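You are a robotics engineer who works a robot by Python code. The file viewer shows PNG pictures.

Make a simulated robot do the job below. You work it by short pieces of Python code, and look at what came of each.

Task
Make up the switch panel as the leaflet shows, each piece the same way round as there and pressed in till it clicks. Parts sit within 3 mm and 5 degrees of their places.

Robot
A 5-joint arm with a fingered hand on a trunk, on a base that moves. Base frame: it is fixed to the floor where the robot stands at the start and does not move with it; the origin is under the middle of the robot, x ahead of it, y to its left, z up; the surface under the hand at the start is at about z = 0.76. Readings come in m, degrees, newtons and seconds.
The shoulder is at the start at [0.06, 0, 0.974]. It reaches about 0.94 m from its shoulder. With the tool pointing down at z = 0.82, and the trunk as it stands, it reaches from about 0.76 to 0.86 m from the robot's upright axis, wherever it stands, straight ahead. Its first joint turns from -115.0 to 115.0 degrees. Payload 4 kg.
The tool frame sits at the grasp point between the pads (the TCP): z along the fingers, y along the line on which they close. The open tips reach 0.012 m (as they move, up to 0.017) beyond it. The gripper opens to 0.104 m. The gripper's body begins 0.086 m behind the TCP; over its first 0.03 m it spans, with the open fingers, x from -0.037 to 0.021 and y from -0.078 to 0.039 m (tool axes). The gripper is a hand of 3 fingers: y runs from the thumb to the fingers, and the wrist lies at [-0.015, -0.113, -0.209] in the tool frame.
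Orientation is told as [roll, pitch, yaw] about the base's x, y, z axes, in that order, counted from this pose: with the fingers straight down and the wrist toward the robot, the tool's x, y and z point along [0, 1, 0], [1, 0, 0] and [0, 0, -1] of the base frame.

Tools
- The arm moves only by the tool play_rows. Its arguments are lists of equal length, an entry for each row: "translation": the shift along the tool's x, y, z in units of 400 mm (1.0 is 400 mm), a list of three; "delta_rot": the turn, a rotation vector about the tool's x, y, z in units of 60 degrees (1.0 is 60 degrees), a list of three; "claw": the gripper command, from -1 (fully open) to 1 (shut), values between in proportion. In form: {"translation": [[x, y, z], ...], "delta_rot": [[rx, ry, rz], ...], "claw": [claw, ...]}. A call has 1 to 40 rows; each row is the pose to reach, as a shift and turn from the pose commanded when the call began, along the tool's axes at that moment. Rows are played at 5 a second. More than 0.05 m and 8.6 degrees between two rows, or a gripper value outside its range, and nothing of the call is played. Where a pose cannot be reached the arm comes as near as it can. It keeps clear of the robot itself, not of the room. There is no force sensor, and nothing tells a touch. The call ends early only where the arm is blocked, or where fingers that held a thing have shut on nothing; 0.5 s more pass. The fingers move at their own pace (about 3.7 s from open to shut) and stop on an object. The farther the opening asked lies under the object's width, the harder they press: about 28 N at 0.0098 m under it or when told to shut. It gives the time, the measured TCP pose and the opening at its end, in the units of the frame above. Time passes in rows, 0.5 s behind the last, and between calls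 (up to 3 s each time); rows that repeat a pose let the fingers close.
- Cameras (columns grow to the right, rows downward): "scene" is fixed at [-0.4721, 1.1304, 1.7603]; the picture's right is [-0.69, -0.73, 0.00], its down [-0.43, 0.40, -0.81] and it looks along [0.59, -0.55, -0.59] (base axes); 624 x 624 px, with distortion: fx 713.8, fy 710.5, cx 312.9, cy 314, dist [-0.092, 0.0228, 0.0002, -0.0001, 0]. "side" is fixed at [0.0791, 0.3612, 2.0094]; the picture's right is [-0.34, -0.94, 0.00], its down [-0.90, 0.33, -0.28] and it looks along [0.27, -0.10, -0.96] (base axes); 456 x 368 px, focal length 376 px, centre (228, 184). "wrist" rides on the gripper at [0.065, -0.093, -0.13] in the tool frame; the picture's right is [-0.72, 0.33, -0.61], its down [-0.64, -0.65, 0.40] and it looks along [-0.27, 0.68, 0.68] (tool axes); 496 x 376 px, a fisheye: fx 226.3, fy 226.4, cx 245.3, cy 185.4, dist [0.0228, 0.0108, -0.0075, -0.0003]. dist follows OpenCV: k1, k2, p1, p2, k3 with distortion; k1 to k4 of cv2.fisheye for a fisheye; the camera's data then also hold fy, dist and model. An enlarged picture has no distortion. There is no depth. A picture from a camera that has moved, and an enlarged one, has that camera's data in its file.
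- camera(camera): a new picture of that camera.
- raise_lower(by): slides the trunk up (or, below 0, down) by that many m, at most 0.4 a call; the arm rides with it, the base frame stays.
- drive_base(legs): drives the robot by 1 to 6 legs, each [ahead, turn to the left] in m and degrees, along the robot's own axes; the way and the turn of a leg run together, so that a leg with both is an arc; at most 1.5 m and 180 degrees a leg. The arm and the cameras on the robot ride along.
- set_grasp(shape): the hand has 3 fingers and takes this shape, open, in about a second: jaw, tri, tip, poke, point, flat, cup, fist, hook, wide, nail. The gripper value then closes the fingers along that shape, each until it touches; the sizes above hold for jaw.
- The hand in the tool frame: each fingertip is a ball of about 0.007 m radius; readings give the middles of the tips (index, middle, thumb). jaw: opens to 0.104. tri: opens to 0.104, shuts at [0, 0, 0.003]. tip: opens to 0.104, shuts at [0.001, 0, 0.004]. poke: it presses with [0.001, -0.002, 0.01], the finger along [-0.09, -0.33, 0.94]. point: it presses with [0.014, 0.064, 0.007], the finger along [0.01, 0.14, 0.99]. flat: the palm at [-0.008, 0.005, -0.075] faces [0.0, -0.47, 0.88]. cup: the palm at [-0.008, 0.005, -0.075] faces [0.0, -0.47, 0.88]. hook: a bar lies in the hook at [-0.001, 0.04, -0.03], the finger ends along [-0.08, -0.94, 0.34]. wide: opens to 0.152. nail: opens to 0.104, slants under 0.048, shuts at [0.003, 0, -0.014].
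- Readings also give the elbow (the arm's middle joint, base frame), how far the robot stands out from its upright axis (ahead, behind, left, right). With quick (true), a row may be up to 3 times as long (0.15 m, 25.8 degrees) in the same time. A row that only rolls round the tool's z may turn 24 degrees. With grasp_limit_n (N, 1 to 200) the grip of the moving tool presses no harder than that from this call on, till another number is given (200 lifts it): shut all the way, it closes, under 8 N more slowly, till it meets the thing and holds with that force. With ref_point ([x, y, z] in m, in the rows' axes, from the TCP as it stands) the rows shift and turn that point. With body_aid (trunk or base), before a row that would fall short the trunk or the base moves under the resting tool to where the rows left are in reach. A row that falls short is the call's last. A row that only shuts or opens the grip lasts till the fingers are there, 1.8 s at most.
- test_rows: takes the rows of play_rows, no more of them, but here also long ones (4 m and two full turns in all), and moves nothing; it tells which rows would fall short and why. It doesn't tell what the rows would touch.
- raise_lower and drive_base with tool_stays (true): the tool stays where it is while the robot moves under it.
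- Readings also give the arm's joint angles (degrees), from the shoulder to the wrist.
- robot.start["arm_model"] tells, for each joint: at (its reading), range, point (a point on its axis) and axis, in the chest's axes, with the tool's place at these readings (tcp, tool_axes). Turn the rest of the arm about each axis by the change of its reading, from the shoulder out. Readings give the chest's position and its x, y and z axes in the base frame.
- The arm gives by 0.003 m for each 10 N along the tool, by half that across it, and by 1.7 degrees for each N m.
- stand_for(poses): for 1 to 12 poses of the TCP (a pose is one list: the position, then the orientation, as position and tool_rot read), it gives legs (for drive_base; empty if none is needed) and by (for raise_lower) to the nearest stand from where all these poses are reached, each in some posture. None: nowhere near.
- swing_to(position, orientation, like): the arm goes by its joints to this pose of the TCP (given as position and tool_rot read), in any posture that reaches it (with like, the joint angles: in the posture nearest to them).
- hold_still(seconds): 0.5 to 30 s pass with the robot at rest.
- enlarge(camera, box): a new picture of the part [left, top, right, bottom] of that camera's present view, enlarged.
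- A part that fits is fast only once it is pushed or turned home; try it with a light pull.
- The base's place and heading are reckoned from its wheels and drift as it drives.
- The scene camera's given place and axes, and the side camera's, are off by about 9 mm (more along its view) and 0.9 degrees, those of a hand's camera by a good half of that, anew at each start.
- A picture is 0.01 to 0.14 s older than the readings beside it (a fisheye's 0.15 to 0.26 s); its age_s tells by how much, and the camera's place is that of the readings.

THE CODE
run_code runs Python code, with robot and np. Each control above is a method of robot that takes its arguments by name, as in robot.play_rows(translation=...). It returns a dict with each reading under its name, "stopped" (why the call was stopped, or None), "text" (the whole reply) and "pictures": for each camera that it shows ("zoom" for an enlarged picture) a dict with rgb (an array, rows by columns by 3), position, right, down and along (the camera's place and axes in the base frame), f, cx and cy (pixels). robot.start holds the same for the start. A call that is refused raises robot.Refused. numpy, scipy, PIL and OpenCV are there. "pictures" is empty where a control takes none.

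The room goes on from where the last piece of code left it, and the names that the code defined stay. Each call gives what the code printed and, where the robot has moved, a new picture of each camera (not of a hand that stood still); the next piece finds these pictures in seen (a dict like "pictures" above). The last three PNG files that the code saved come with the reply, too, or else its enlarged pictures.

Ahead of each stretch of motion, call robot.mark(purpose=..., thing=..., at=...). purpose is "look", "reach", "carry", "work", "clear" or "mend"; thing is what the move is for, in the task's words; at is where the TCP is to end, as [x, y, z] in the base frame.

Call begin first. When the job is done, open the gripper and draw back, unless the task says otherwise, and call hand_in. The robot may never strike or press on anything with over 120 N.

Request:
begin()

```text
The code runs in /workdir/runs/start0.
time_s: 0.0
position: [0.5639, 0.0233, 1.0186]
tool_rot: [0.4, 0.1, 0.3]
gripper_width: 0.1034
shape: jaw
fingertips: [[0.0058, 0.0576, 0.0032], [-0.0108, 0.0591, 0.0042], [0.0002, -0.059, 0.0032]]
joint angles: [-0.9, 1.1, 0.0, 108.6, 0.0, 33.3, 0.7]
elbow: [0.106, -0.0006, 1.3115]
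trunk travel left (down, up): [-0.487, 0.503]
robot x, y, heading: [0.0013, 0.0048, 0.1]
stands out: [0.64, 0.286, 0.326, 0.326]
chest position: [-0.0003, 0.0005, 0.9742]
chest axes: [[1.0, 0.0, 0.0], [0.0, 1.0, -0.0001], [0.0, 0.0001, 1.0]]
at 0 s; pictures: scene, wrist, side
```

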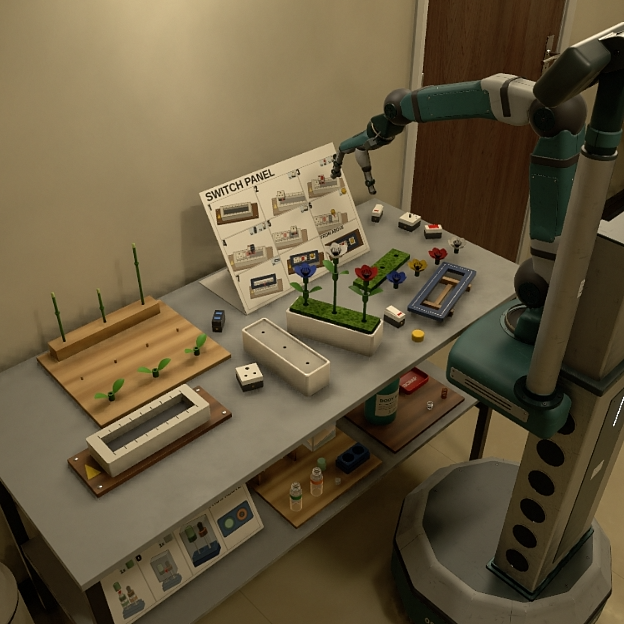

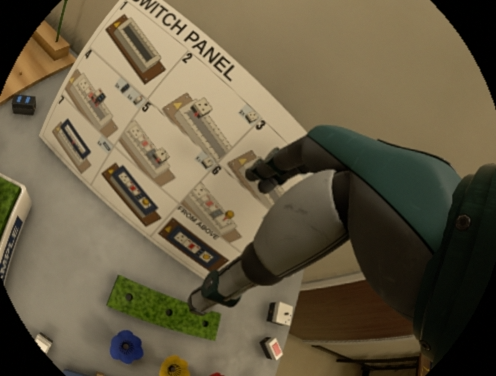

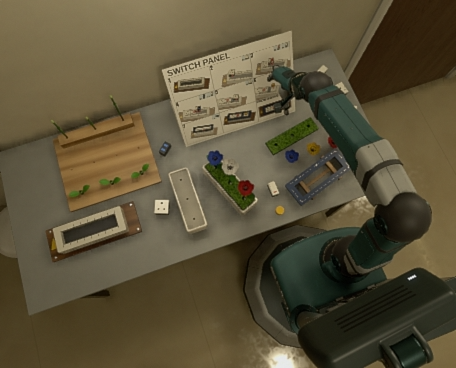

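```python
print(robot.start.keys())
print(robot.start['arm_model'])
print(robot.start['text'])
from PIL import Image
def zoom(cam, box, name):
    r = robot.enlarge(camera=cam, box=box)
    p = r['pictures']['zoom']
    Image.fromarray(p['rgb']).save(name)
    return p
p=zoom('scene',[190,135,380,325],'z1.png')
print({k:(v if k!='rgb' else v.shape) for k,v in p.items()})
p=zoom('side',[155,25,305,155],'z2.png')
p=zoom('wrist',[30,0,310,280],'z3.png')
print({k:(v if k!='rgb' else v.shape) for k,v in p.items()})
```

```text
dict_keys(['stopped', 'text', 'time_s', 'position', 'tool_rot', 'gripper_width', 'shape', 'fingertips', 'joint angles', 'elbow', 'trunk travel left (down, up)', 'robot x, y, heading', 'stands out', 'chest position', 'chest axes', 'pictures', 'arm_model'])
{'at': [-0.88, 1.13, 0.0, 108.59, 0.0, 33.29, 0.72], 'range': [[-112.0, 112.0], [-18.0, 155.0], [0.0, 0.0], [2.0, 147.0], [0.0, 0.0], [-115.0, 115.0], [-172.0, 172.0]], 'point': [[0.06, -0.0001, -0.0999], [0.06, -0.0001, 0.0001], [0.062, -0.0001, 0.1019], [0.104, 0.0006, 0.3386], [0.2234, 0.0024, 0.3355], [0.4504, 0.0059, 0.2542], [0.4925, 0.0066, 0.1983]], 'axis': [[0.0, 0.0001, -1.0], [-0.0154, 0.9999, 0.0001], [0.0, 0.0, 0.0], [-0.0154, 0.9999, 0.0001], [0.0, 0.0, 0.0], [-0.0154, 0.9999, 0.0001], [0.6017, 0.0093, -0.7987]], 'slides': [False, False, False, False, False, False, False], 'tcp': [0.5638, 0.0232, 0.0451], 'tool_axes': [[-0.0054, 1.0, 0.0076], [1.0, 0.0054, -0.0001], [-0.0001, 0.0076, -1.0]]}
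time_s: 0.0
position: [0.5639, 0.0233, 1.0186]
tool_rot: [0.4, 0.1, 0.3]
gripper_width: 0.1034
shape: jaw
fingertips: [[0.0058, 0.0576, 0.0032], [-0.0108, 0.0591, 0.0042], [0.0002, -0.059, 0.0032]]
joint angles: [-0.9, 1.1, 0.0, 108.6, 0.0, 33.3, 0.7]
elbow: [0.106, -0.0006, 1.3115]
trunk travel left (down, up): [-0.487, 0.503]
robot x, y, heading: [0.0013, 0.0048, 0.1]
stands out: [0.64, 0.286, 0.326, 0.326]
chest position: [-0.0003, 0.0005, 0.9742]
chest axes: [[1.0, 0.0, 0.0], [0.0, 1.0, -0.0001], [0.0, 0.0001, 1.0]]
{'position': array([-0.4721,  1.1304,  1.7603]), 'right': array([-0.6862, -0.7274,  0.    ]), 'down': array([-0.4287,  0.4044, -0.8079]), 'along': array([ 0.5877, -0.5544, -0.5893]), 'f': 2314.5, 'cx': 403.4, 'cy': 588.0, 'age_s': 0.025, 'rgb': (624, 624, 3)}
{'position': array([0.4703, 0.0863, 1.1503]), 'right': array([ 0.3288, -0.7221,  0.6086]), 'down': array([-0.6497, -0.6407, -0.4091]), 'along': array([ 0.6854, -0.2609, -0.6798]), 'f': 177.9, 'cx': 381.3, 'cy': 381.3, 'age_s': 0.215, 'rgb': (496, 496, 3)}
at 0 s; pictures: z1.png, z2.png, z3.png
```

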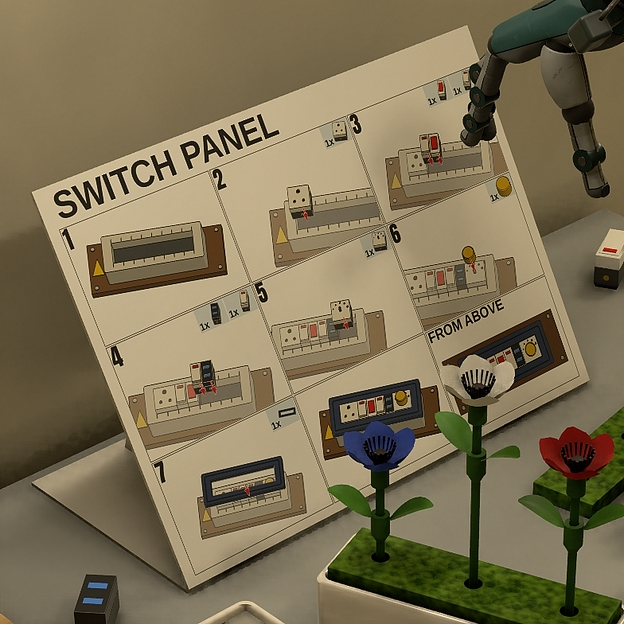

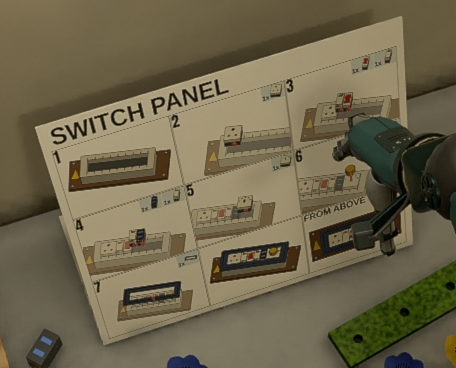

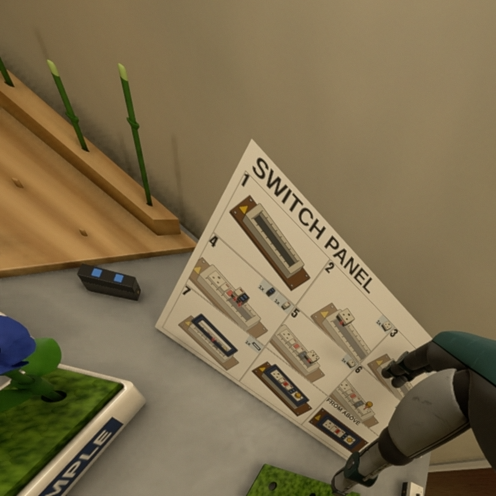

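```python
def zoom(cam, box, name, up=1):
    r = robot.enlarge(camera=cam, box=box)
    p = r['pictures']['zoom']
    im=Image.fromarray(p['rgb'])
    if up!=1: im=im.resize((int(im.width*up),int(im.height*up)),Image.LANCZOS)
    im.save(name)
    return p
p=zoom('scene',[255,160,315,220],'z1.png',1.5)
p=zoom('scene',[293,148,353,208],'z2.png',1.5)
p=zoom('scene',[220,218,280,278],'z3.png',1.5)
```

```text
at 0 s; pictures: z1.png, z2.png, z3.png
```

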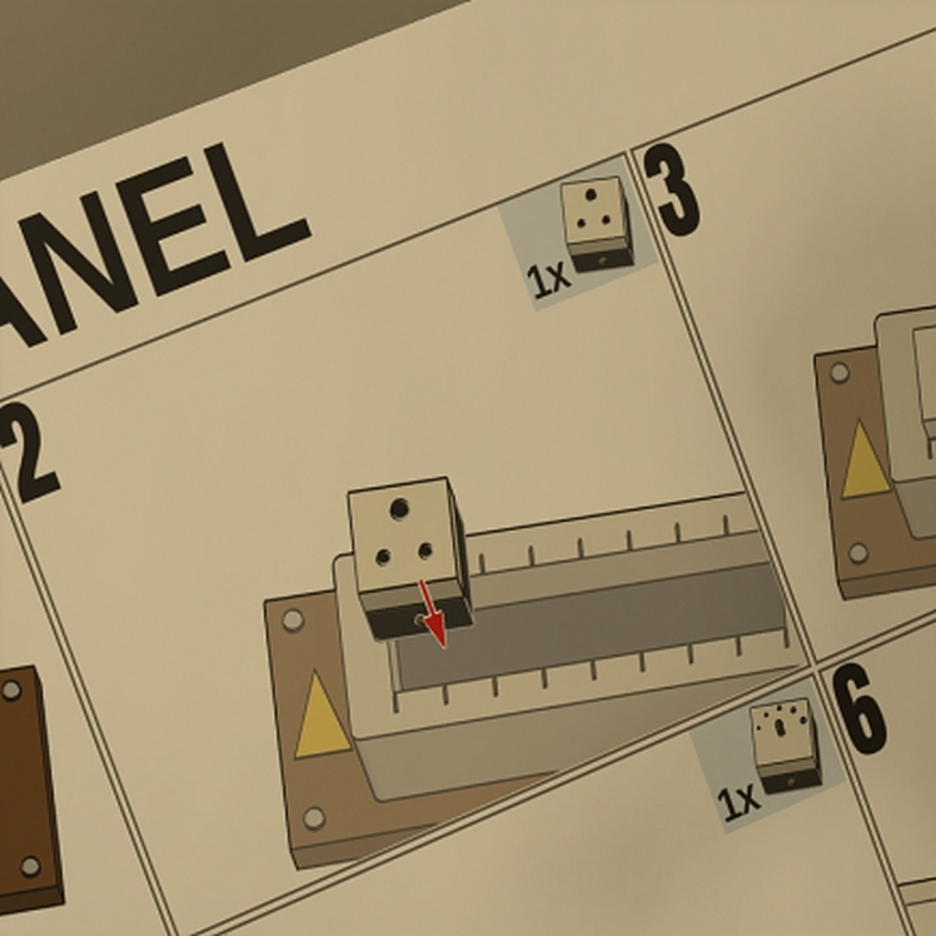

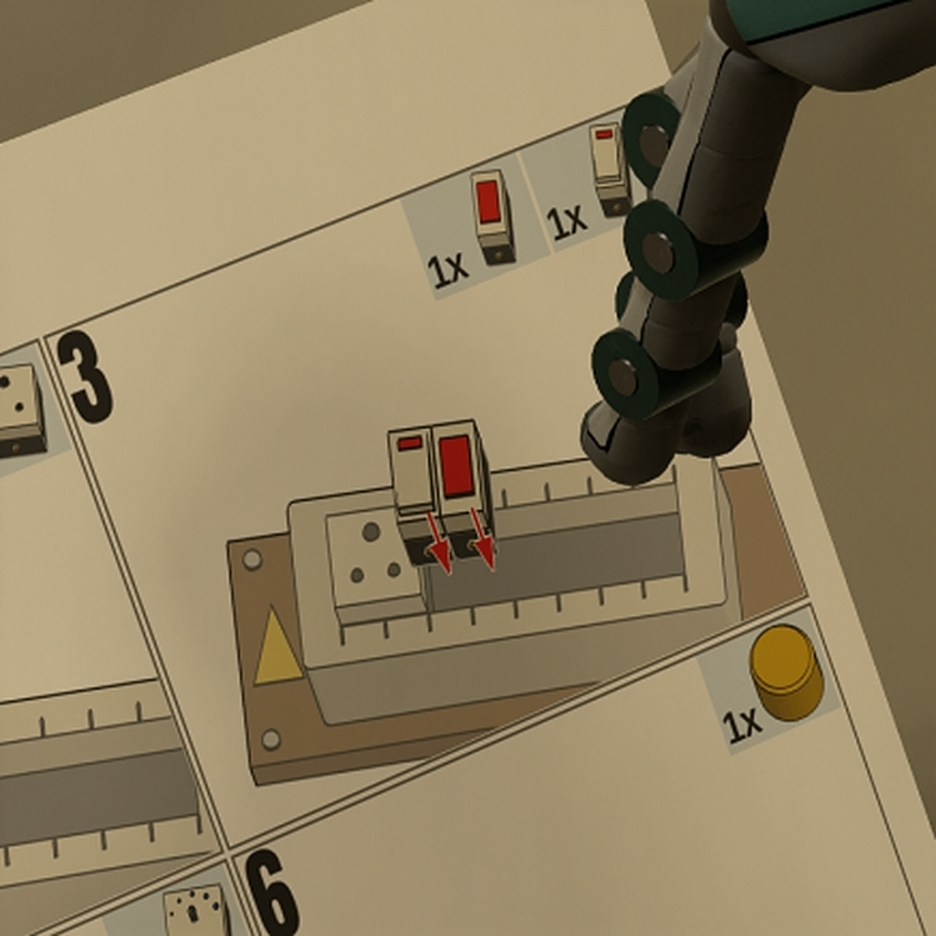

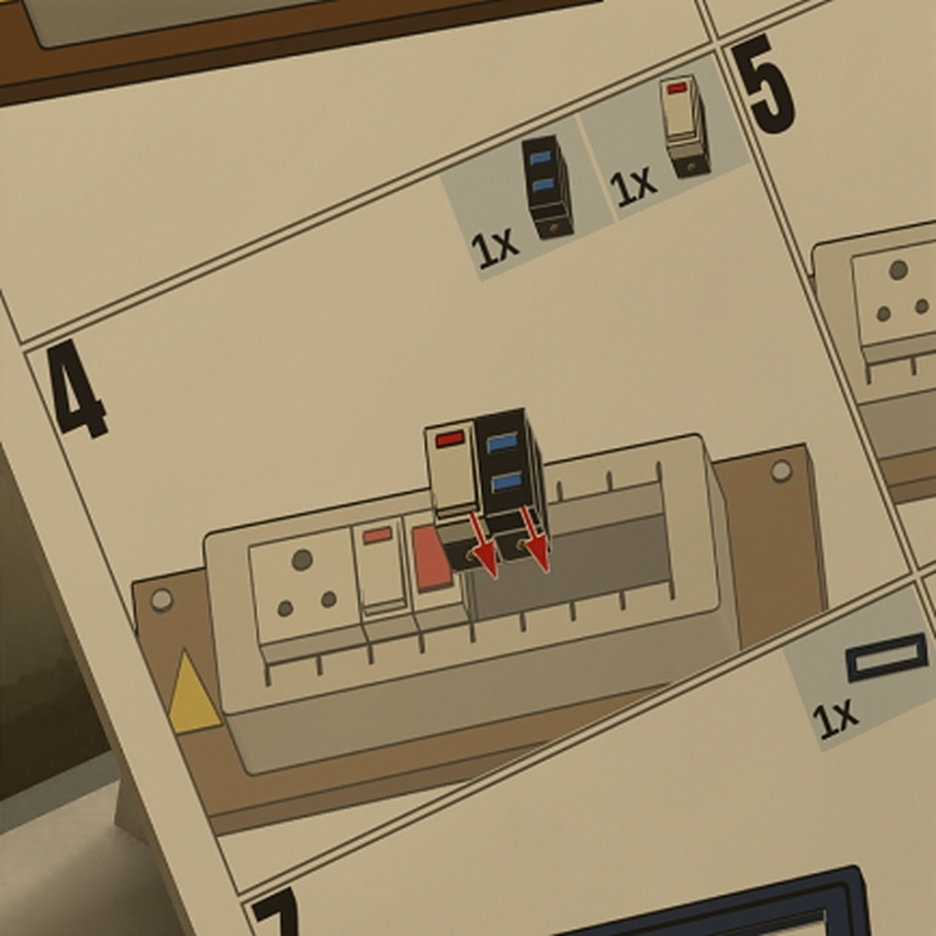

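```python
p=zoom('scene',[260,198,320,258],'z1.png',1.5)
p=zoom('scene',[305,183,375,263],'z2.png',1.5)
p=zoom('scene',[240,235,330,305],'z3.png',1.5)
```

```text
at 0 s; pictures: z1.png, z2.png, z3.png
```

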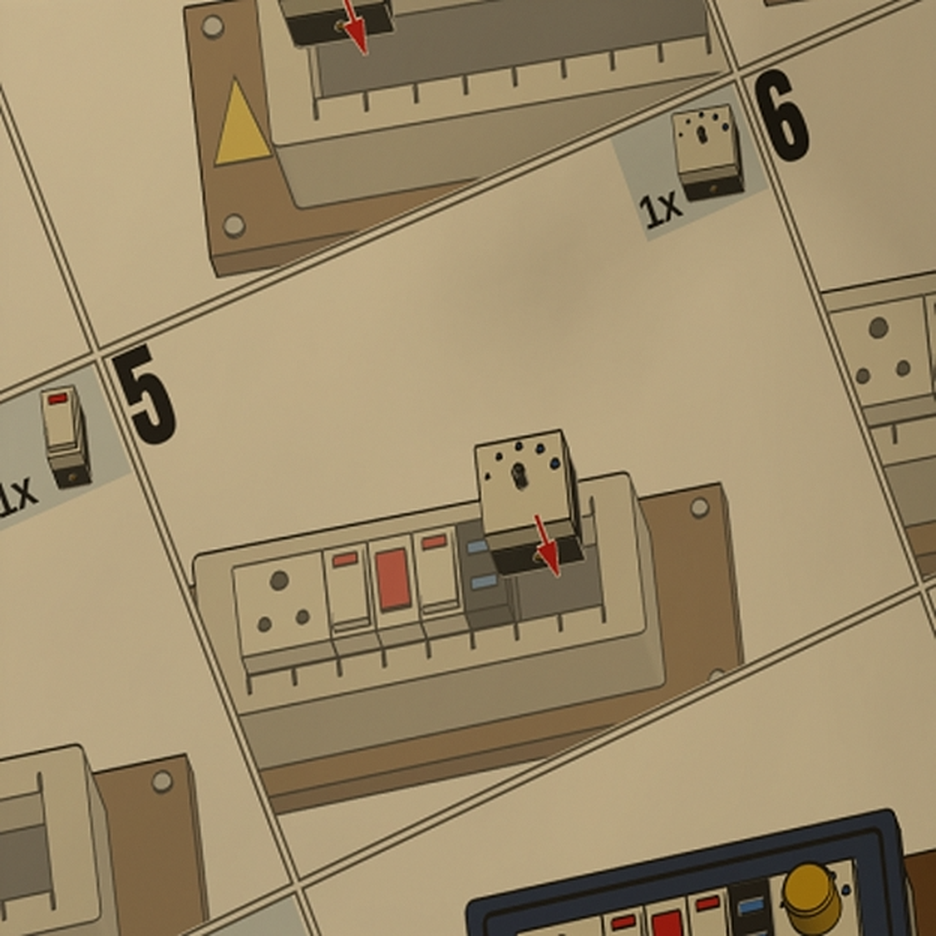

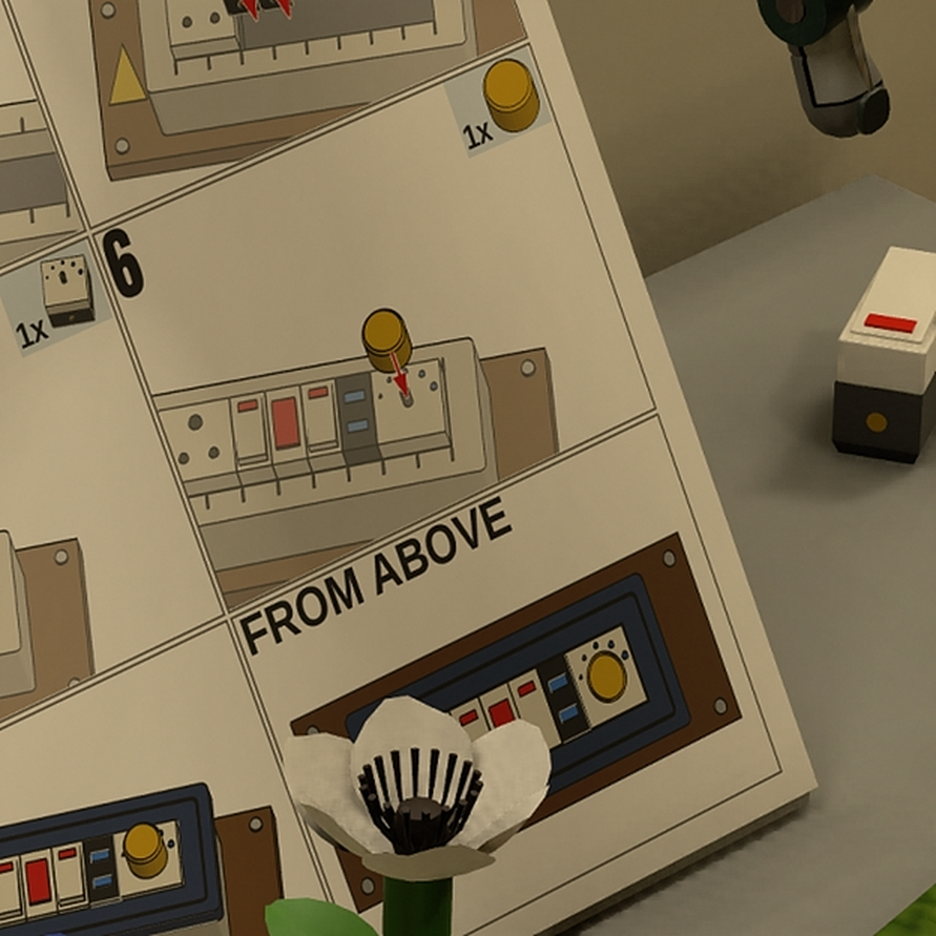

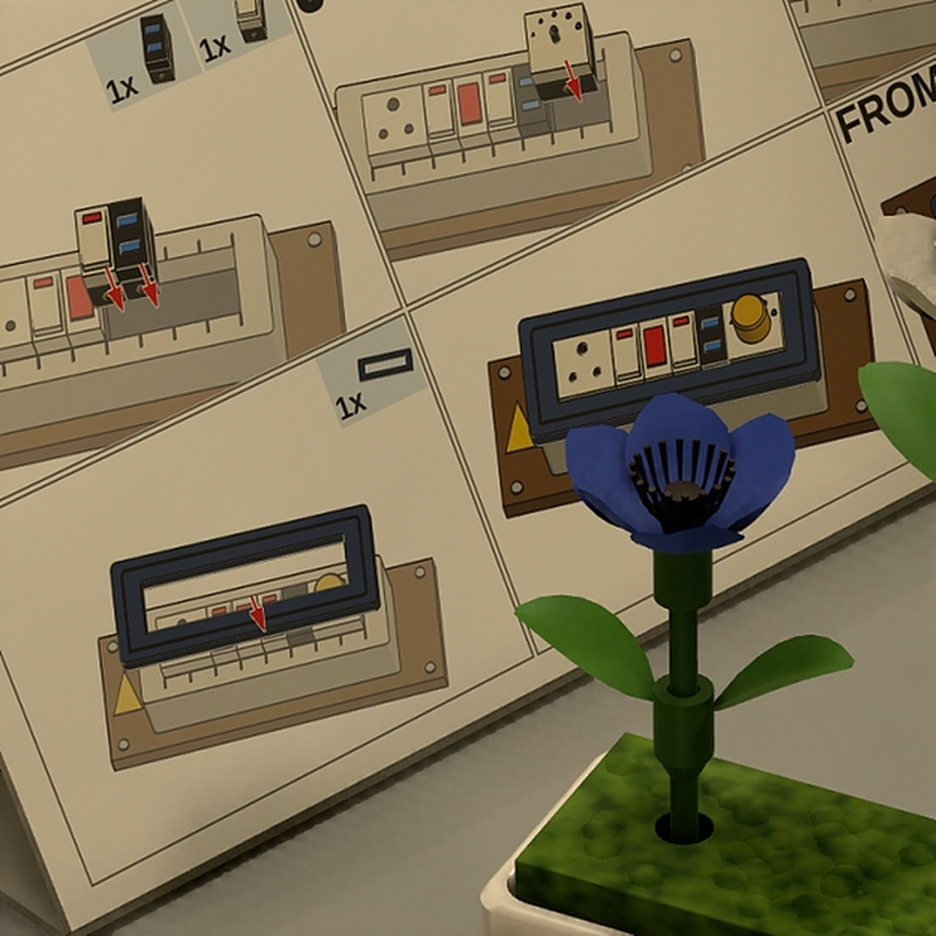

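```python
p=zoom('scene',[360,180,460,280],'z1.png',1.5)
p=zoom('scene',[375,250,485,360],'z2.png',1.5)
p=zoom('scene',[60,350,240,530],'z3.png',1.5)
```

```text
at 0 s; pictures: z1.png, z2.png, z3.png
```

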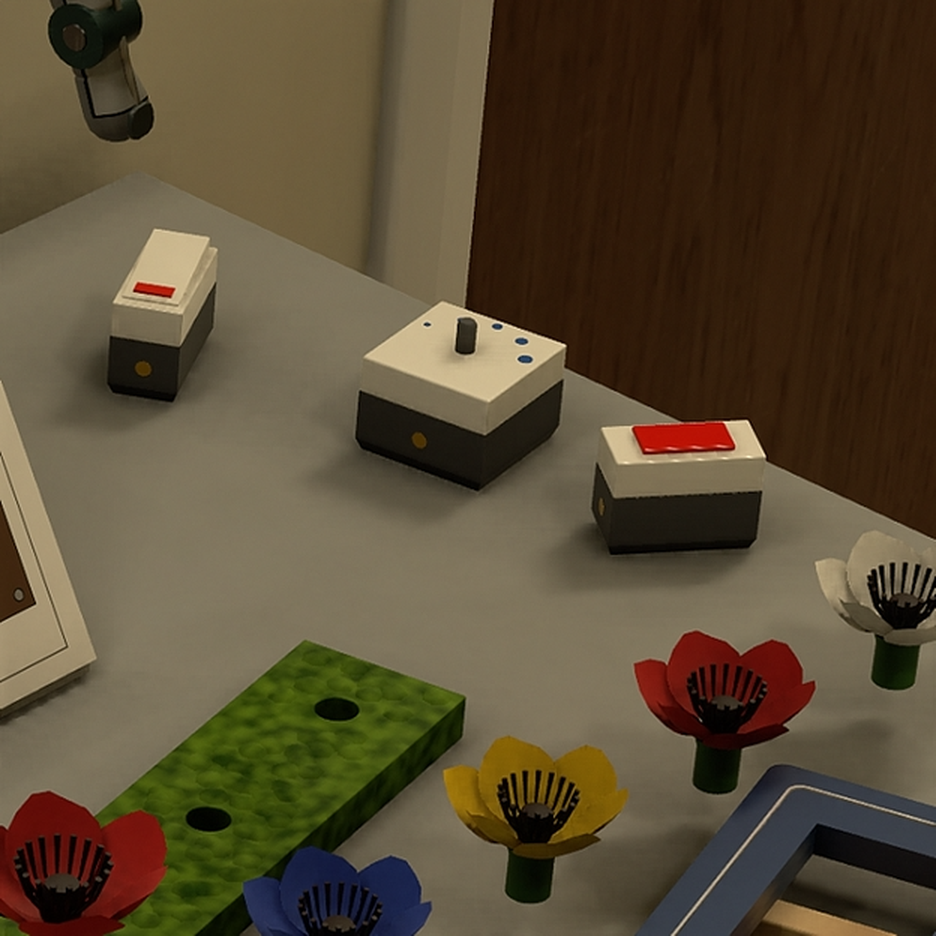

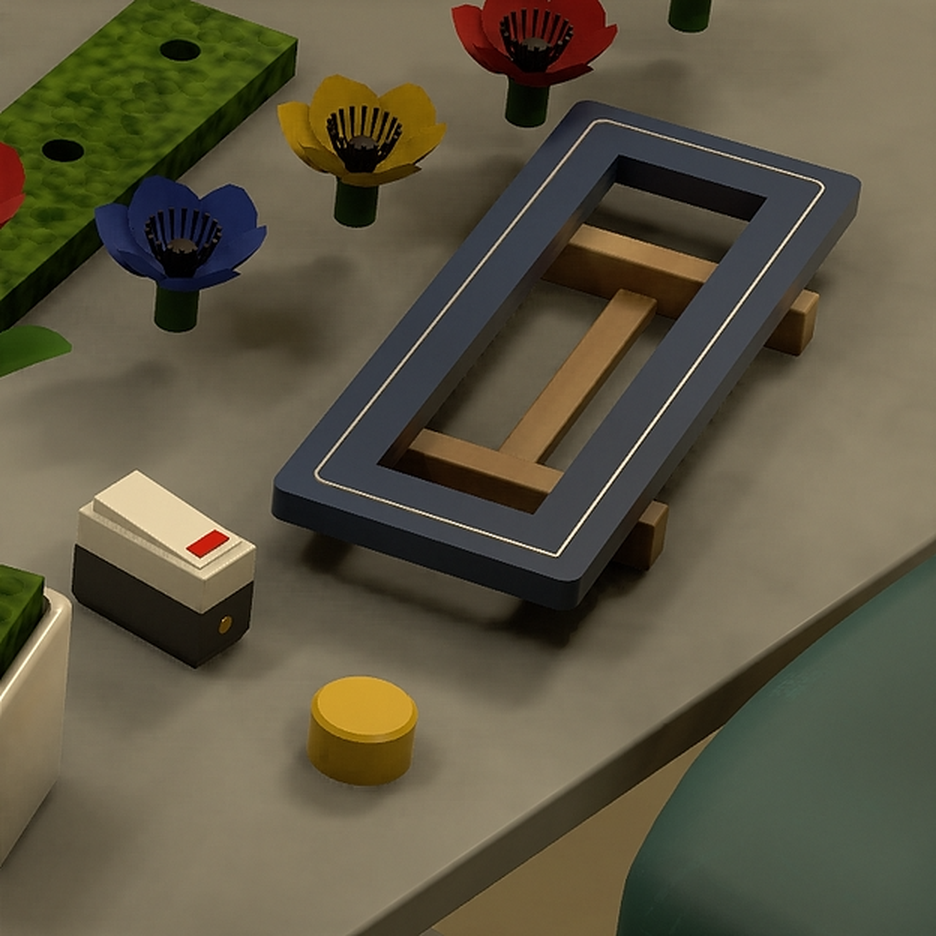

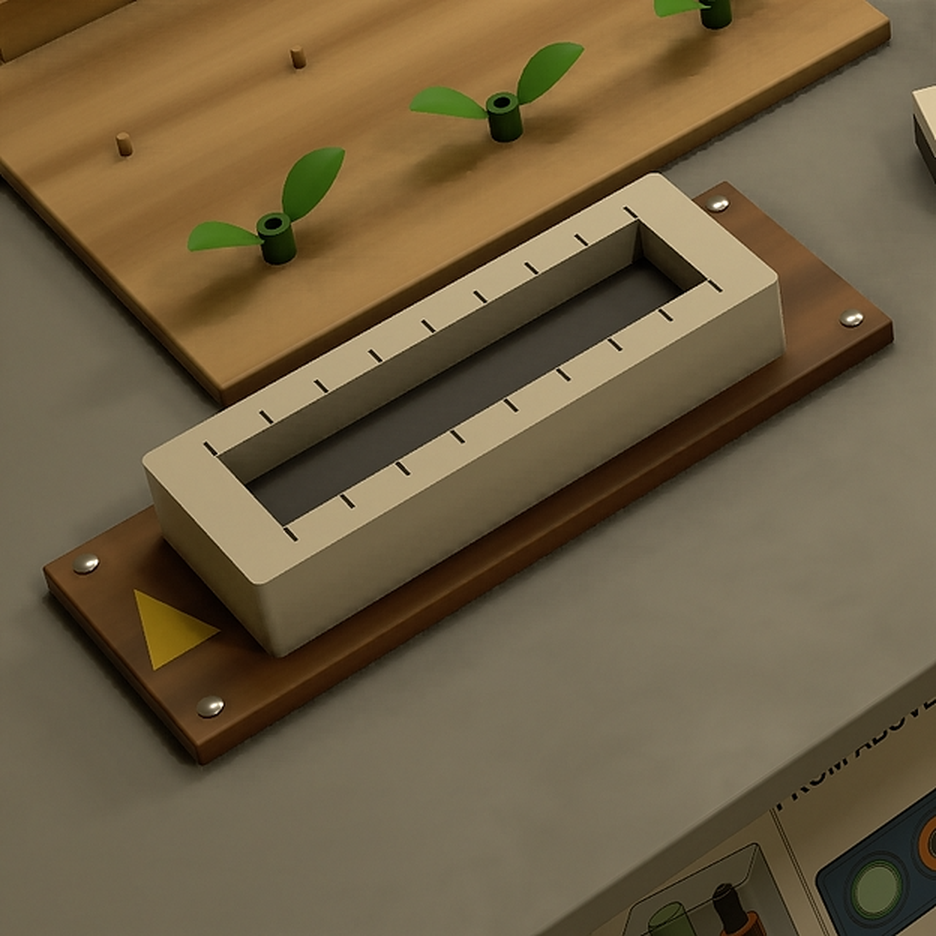

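```python
p=zoom('scene',[185,295,289,399],'z1.png',1.5)
p=zoom('side',[35,170,185,290],'z2.png',2)
p=zoom('side',[255,130,365,220],'z3.png',2)
```

```text
at 0 s; pictures: z1.png, z2.png, z3.png
```

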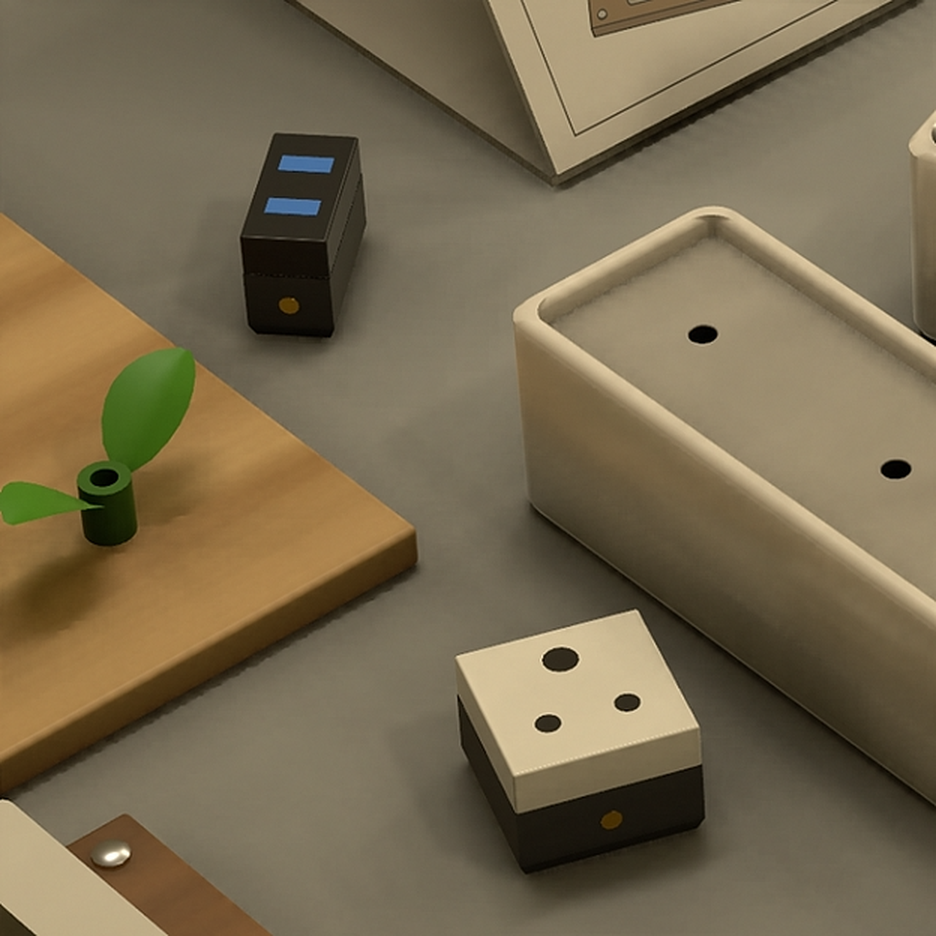

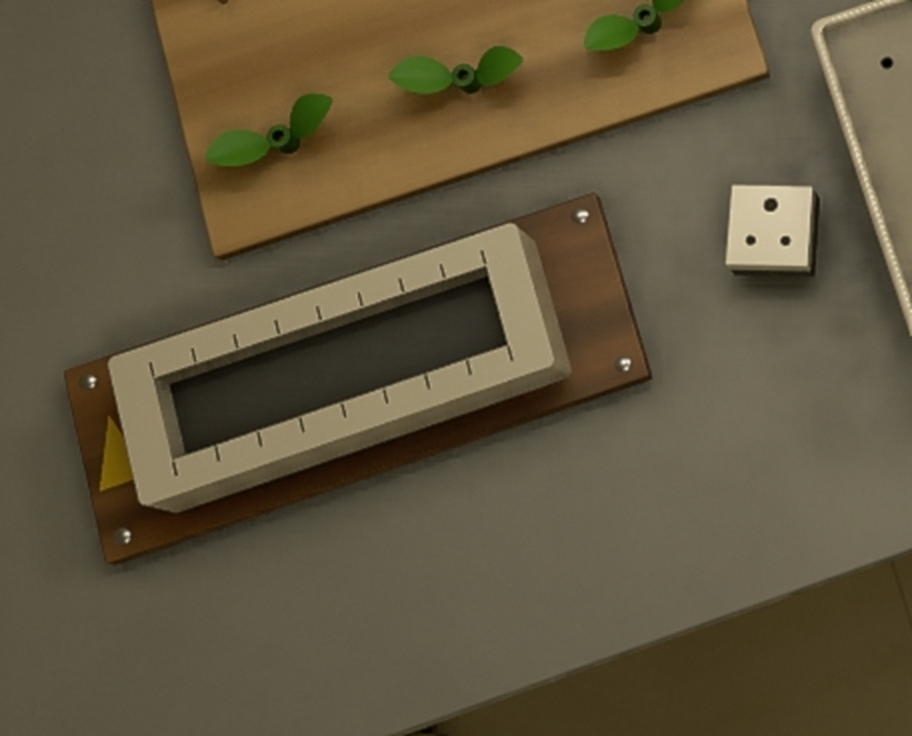

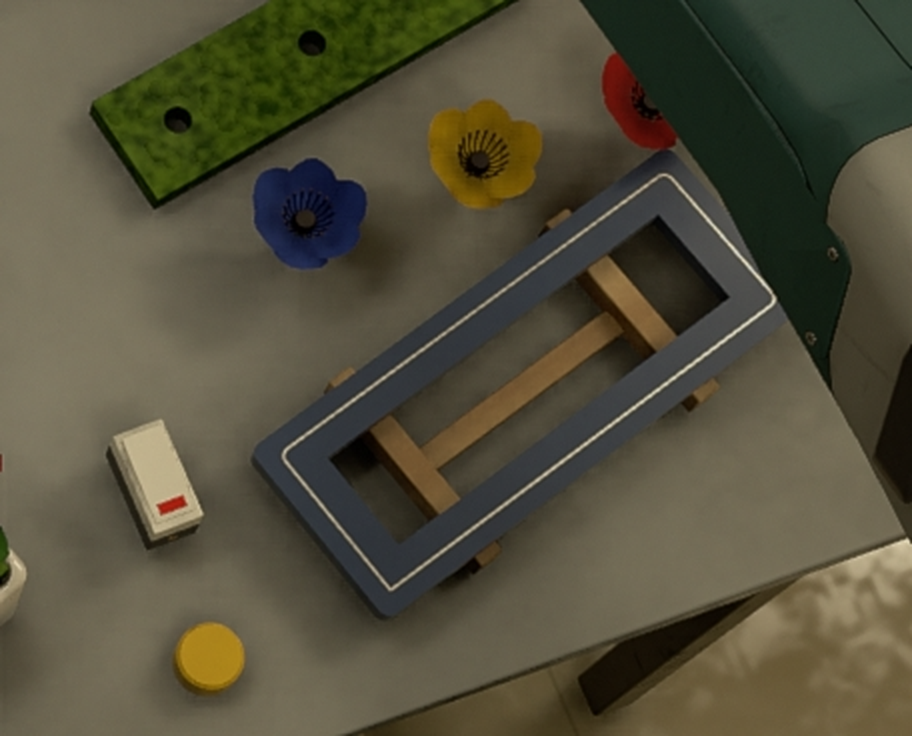

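```python
import cv2, pickle, os
from scipy.spatial.transform import Rotation as Rot
from scipy.optimize import least_squares
np.set_printoptions(precision=4, suppress=True, linewidth=150)
for c,p in robot.start['pictures'].items():
    print(c,{k:(v if k!='rgb' else v.shape) for k,v in p.items()})
S=robot.start['pictures']
def camR(p): return np.array([p['right'],p['down'],p['along']],float).T
def ray_raw(p,u,v):
    if 'dist' in p:
        K=np.array([[p['f'],0,p['cx']],[0,p.get('fy',p['f']),p['cy']],[0,0,1.]])
        pt=np.array([[[u,v]]],float)
        if 'fish' in str(p.get('model')):
            x,y=cv2.fisheye.undistortPoints(pt,K,np.array(p['dist']))[0,0]
        else:
            x,y=cv2.undistortPoints(pt,K,np.array(p['dist']))[0,0]
    else:
        x,y=(u-p['cx'])/p['f'],(v-p['cy'])/p.get('fy',p['f'])
    d=camR(p)@np.array([x,y,1.]); return np.array(p['position'],float),d/np.linalg.norm(d)
def onz_raw(p,u,v,z):
    o,d=ray_raw(p,u,v); return o+d*(z-o[2])/d[2]
for n,uv,z in [('socket',(248,373),.795),('usb',(218,316),.795),('swA',(394,313),.795),('swB',(377,209),.795),('dim',(409,217),.795),('lamp',(433,228),.795),('knob',(417,333),.775),('cover',(442,288),.79),('housing',(148,422),.81),('tabFL',(82,588),.76),('tabBR',(375,198),.76),('tabF',(440,348),.76)]:
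    print(n,onz_raw(S['scene'],*uv,z))
for n,uv,z in [('socket',(161,207),.795),('usb',(164,148),.795),('swA',(274,188),.795),('knob',(280,210),.775),('cover',(319,177),.79),('housing',(89,229),.81),('tabFL',(28,314),.76),('tabBR',(330,49),.76),('tabF',(364,196),.76)]:
    print(n,onz_raw(S['side'],*uv,z))
import time
print([m for m in dir(robot) if not m.startswith('_')])
```

```text
scene {'position': array([-0.4721,  1.1304,  1.7603]), 'right': array([-0.6862, -0.7274,  0.    ]), 'down': array([-0.4287,  0.4044, -0.8079]), 'along': array([ 0.5877, -0.5544, -0.5893]), 'f': 713.8, 'cx': 312.9, 'cy': 314.0, 'fy': 710.5, 'dist': array([-0.092 ,  0.0228,  0.0002, -0.0001,  0.    ]), 'model': 'radial', 'age_s': 0.025, 'rgb': (624, 624, 3)}
wrist {'position': array([0.4703, 0.0863, 1.1503]), 'right': array([ 0.3288, -0.7221,  0.6086]), 'down': array([-0.6497, -0.6407, -0.4091]), 'along': array([ 0.6854, -0.2609, -0.6798]), 'f': 226.3, 'cx': 245.3, 'cy': 185.4, 'fy': 226.4, 'dist': array([ 0.0228,  0.0108, -0.0075, -0.0003]), 'model': 'fisheye', 'age_s': 0.215, 'rgb': (376, 496, 3)}
side {'position': array([0.0791, 0.3612, 2.0094]), 'right': array([-0.3448, -0.9387,  0.    ]), 'down': array([-0.9005,  0.3307, -0.2823]), 'along': array([ 0.265 , -0.0973, -0.9593]), 'f': 375.5, 'cx': 228.0, 'cy': 184.0, 'age_s': 0.042, 'rgb': (368, 456, 3)}
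socket [0.4315 0.462  0.795 ]
usb [0.634  0.3857 0.795 ]
swA [0.3653 0.0838 0.795 ]
swB [ 0.7396 -0.2672  0.795 ]
dim [ 0.6447 -0.2977  0.795 ]
lamp [ 0.5576 -0.2974  0.795 ]
knob [0.2955 0.0823 0.775 ]
cover [ 0.3583 -0.0854  0.79  ]
housing [0.4366 0.6995 0.81  ]
tabFL [0.2392 0.9606 0.76  ]
tabBR [ 0.837  -0.3672  0.76  ]
tabF [0.2359 0.0714 0.76  ]
socket [0.4165 0.4737 0.795 ]
usb [0.6133 0.4016 0.795 ]
swA [0.3481 0.0977 0.795 ]
knob [0.2744 0.1034 0.775 ]
cover [ 0.3325 -0.0618  0.79  ]
housing [0.423  0.7112 0.81  ]
tabFL [0.2409 0.9725 0.76  ]
tabBR [ 0.8002 -0.3251  0.76  ]
tabF [ 0.2228 -0.1894  0.76  ]
['Refused', 'start']
at 0 s; pictures: none, as the robot has not moved
```

```python
p=zoom('scene',[324,324,624,624],'z1.png',1.5)
p=zoom('side',[200,162,456,368],'z2.png',2)
p=zoom('scene',[0,324,300,624],'z3.png',1.5)
```

```text
at 0 s; pictures: z1.png, z2.png, z3.png
```

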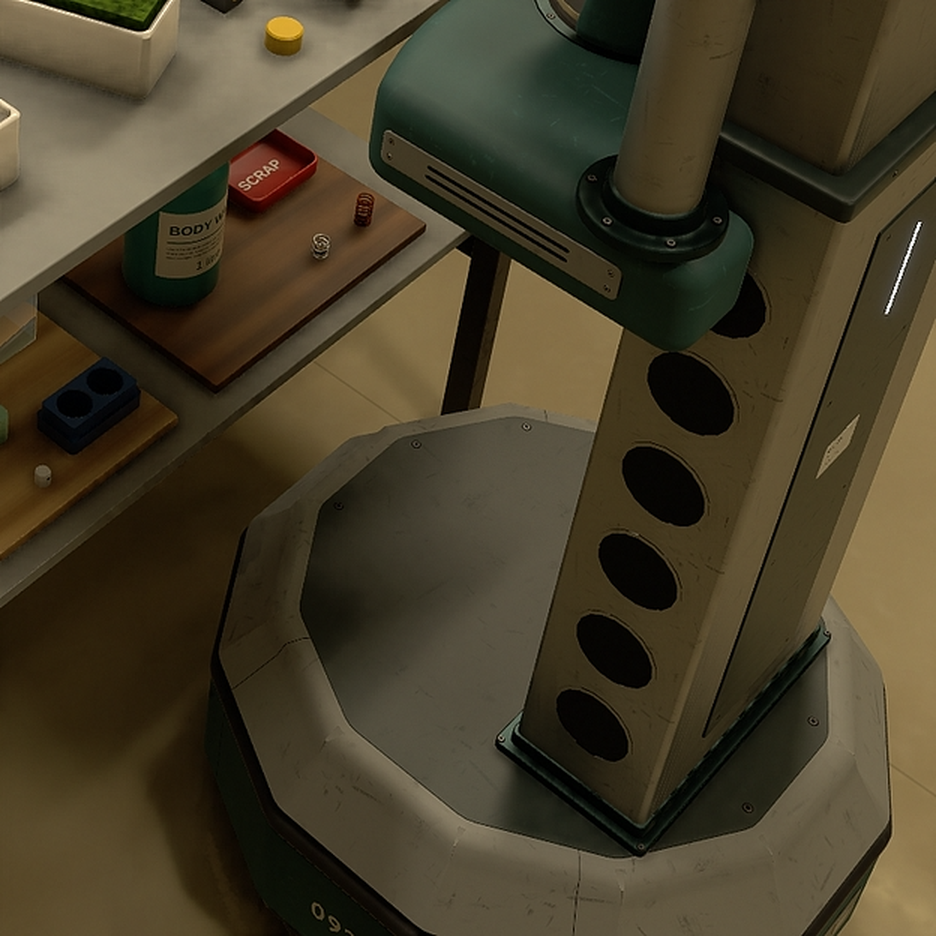

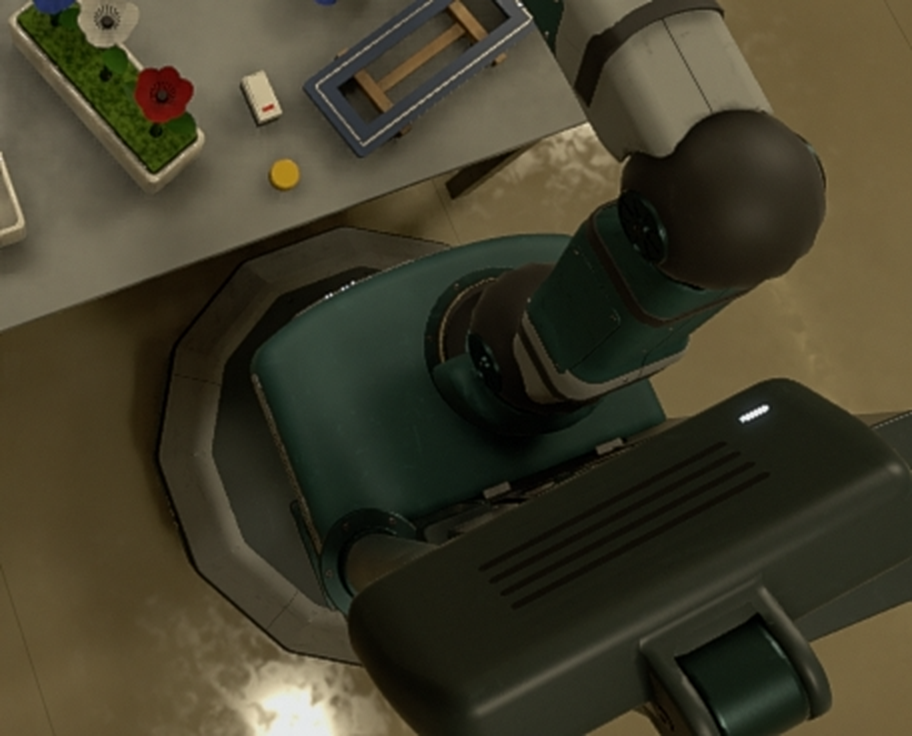

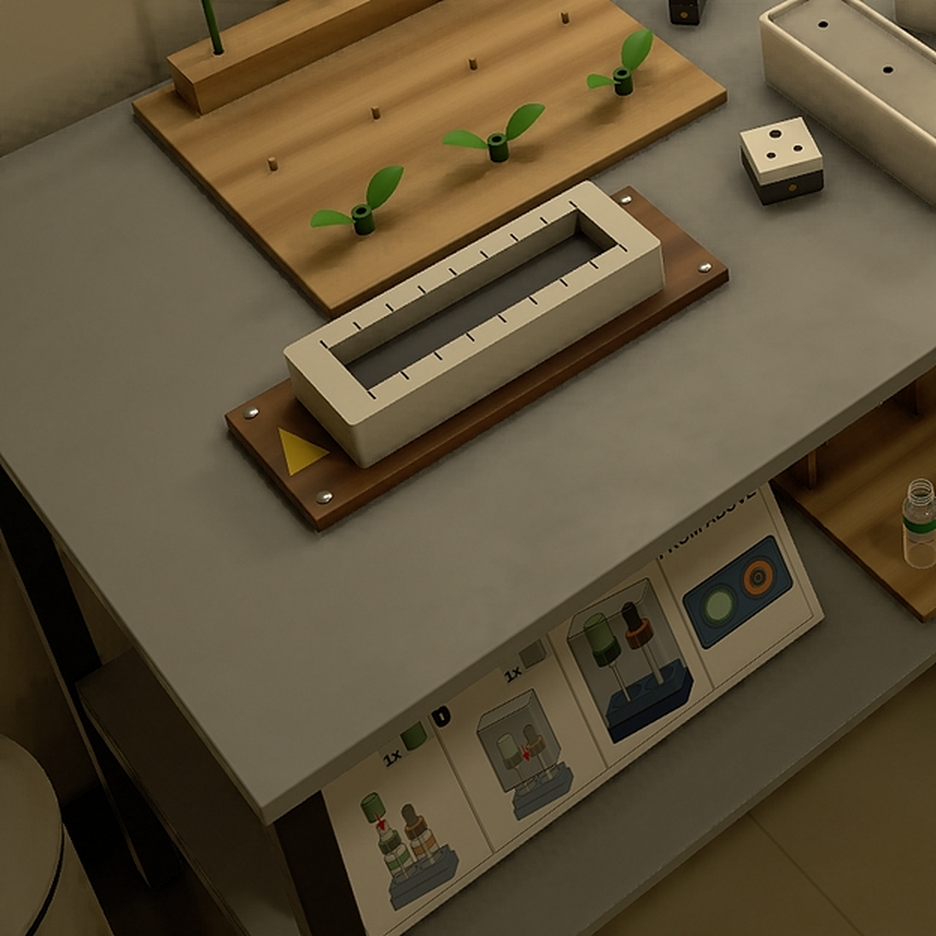

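```python
p=zoom('scene',[0,0,624,624],'z1.png',2)
p=zoom('side',[0,0,456,368],'z2.png',2.7)
p=zoom('scene',[315,80,445,210],'z3.png',1.5)
```

```text
at 0 s; pictures: z1.png, z2.png, z3.png
```

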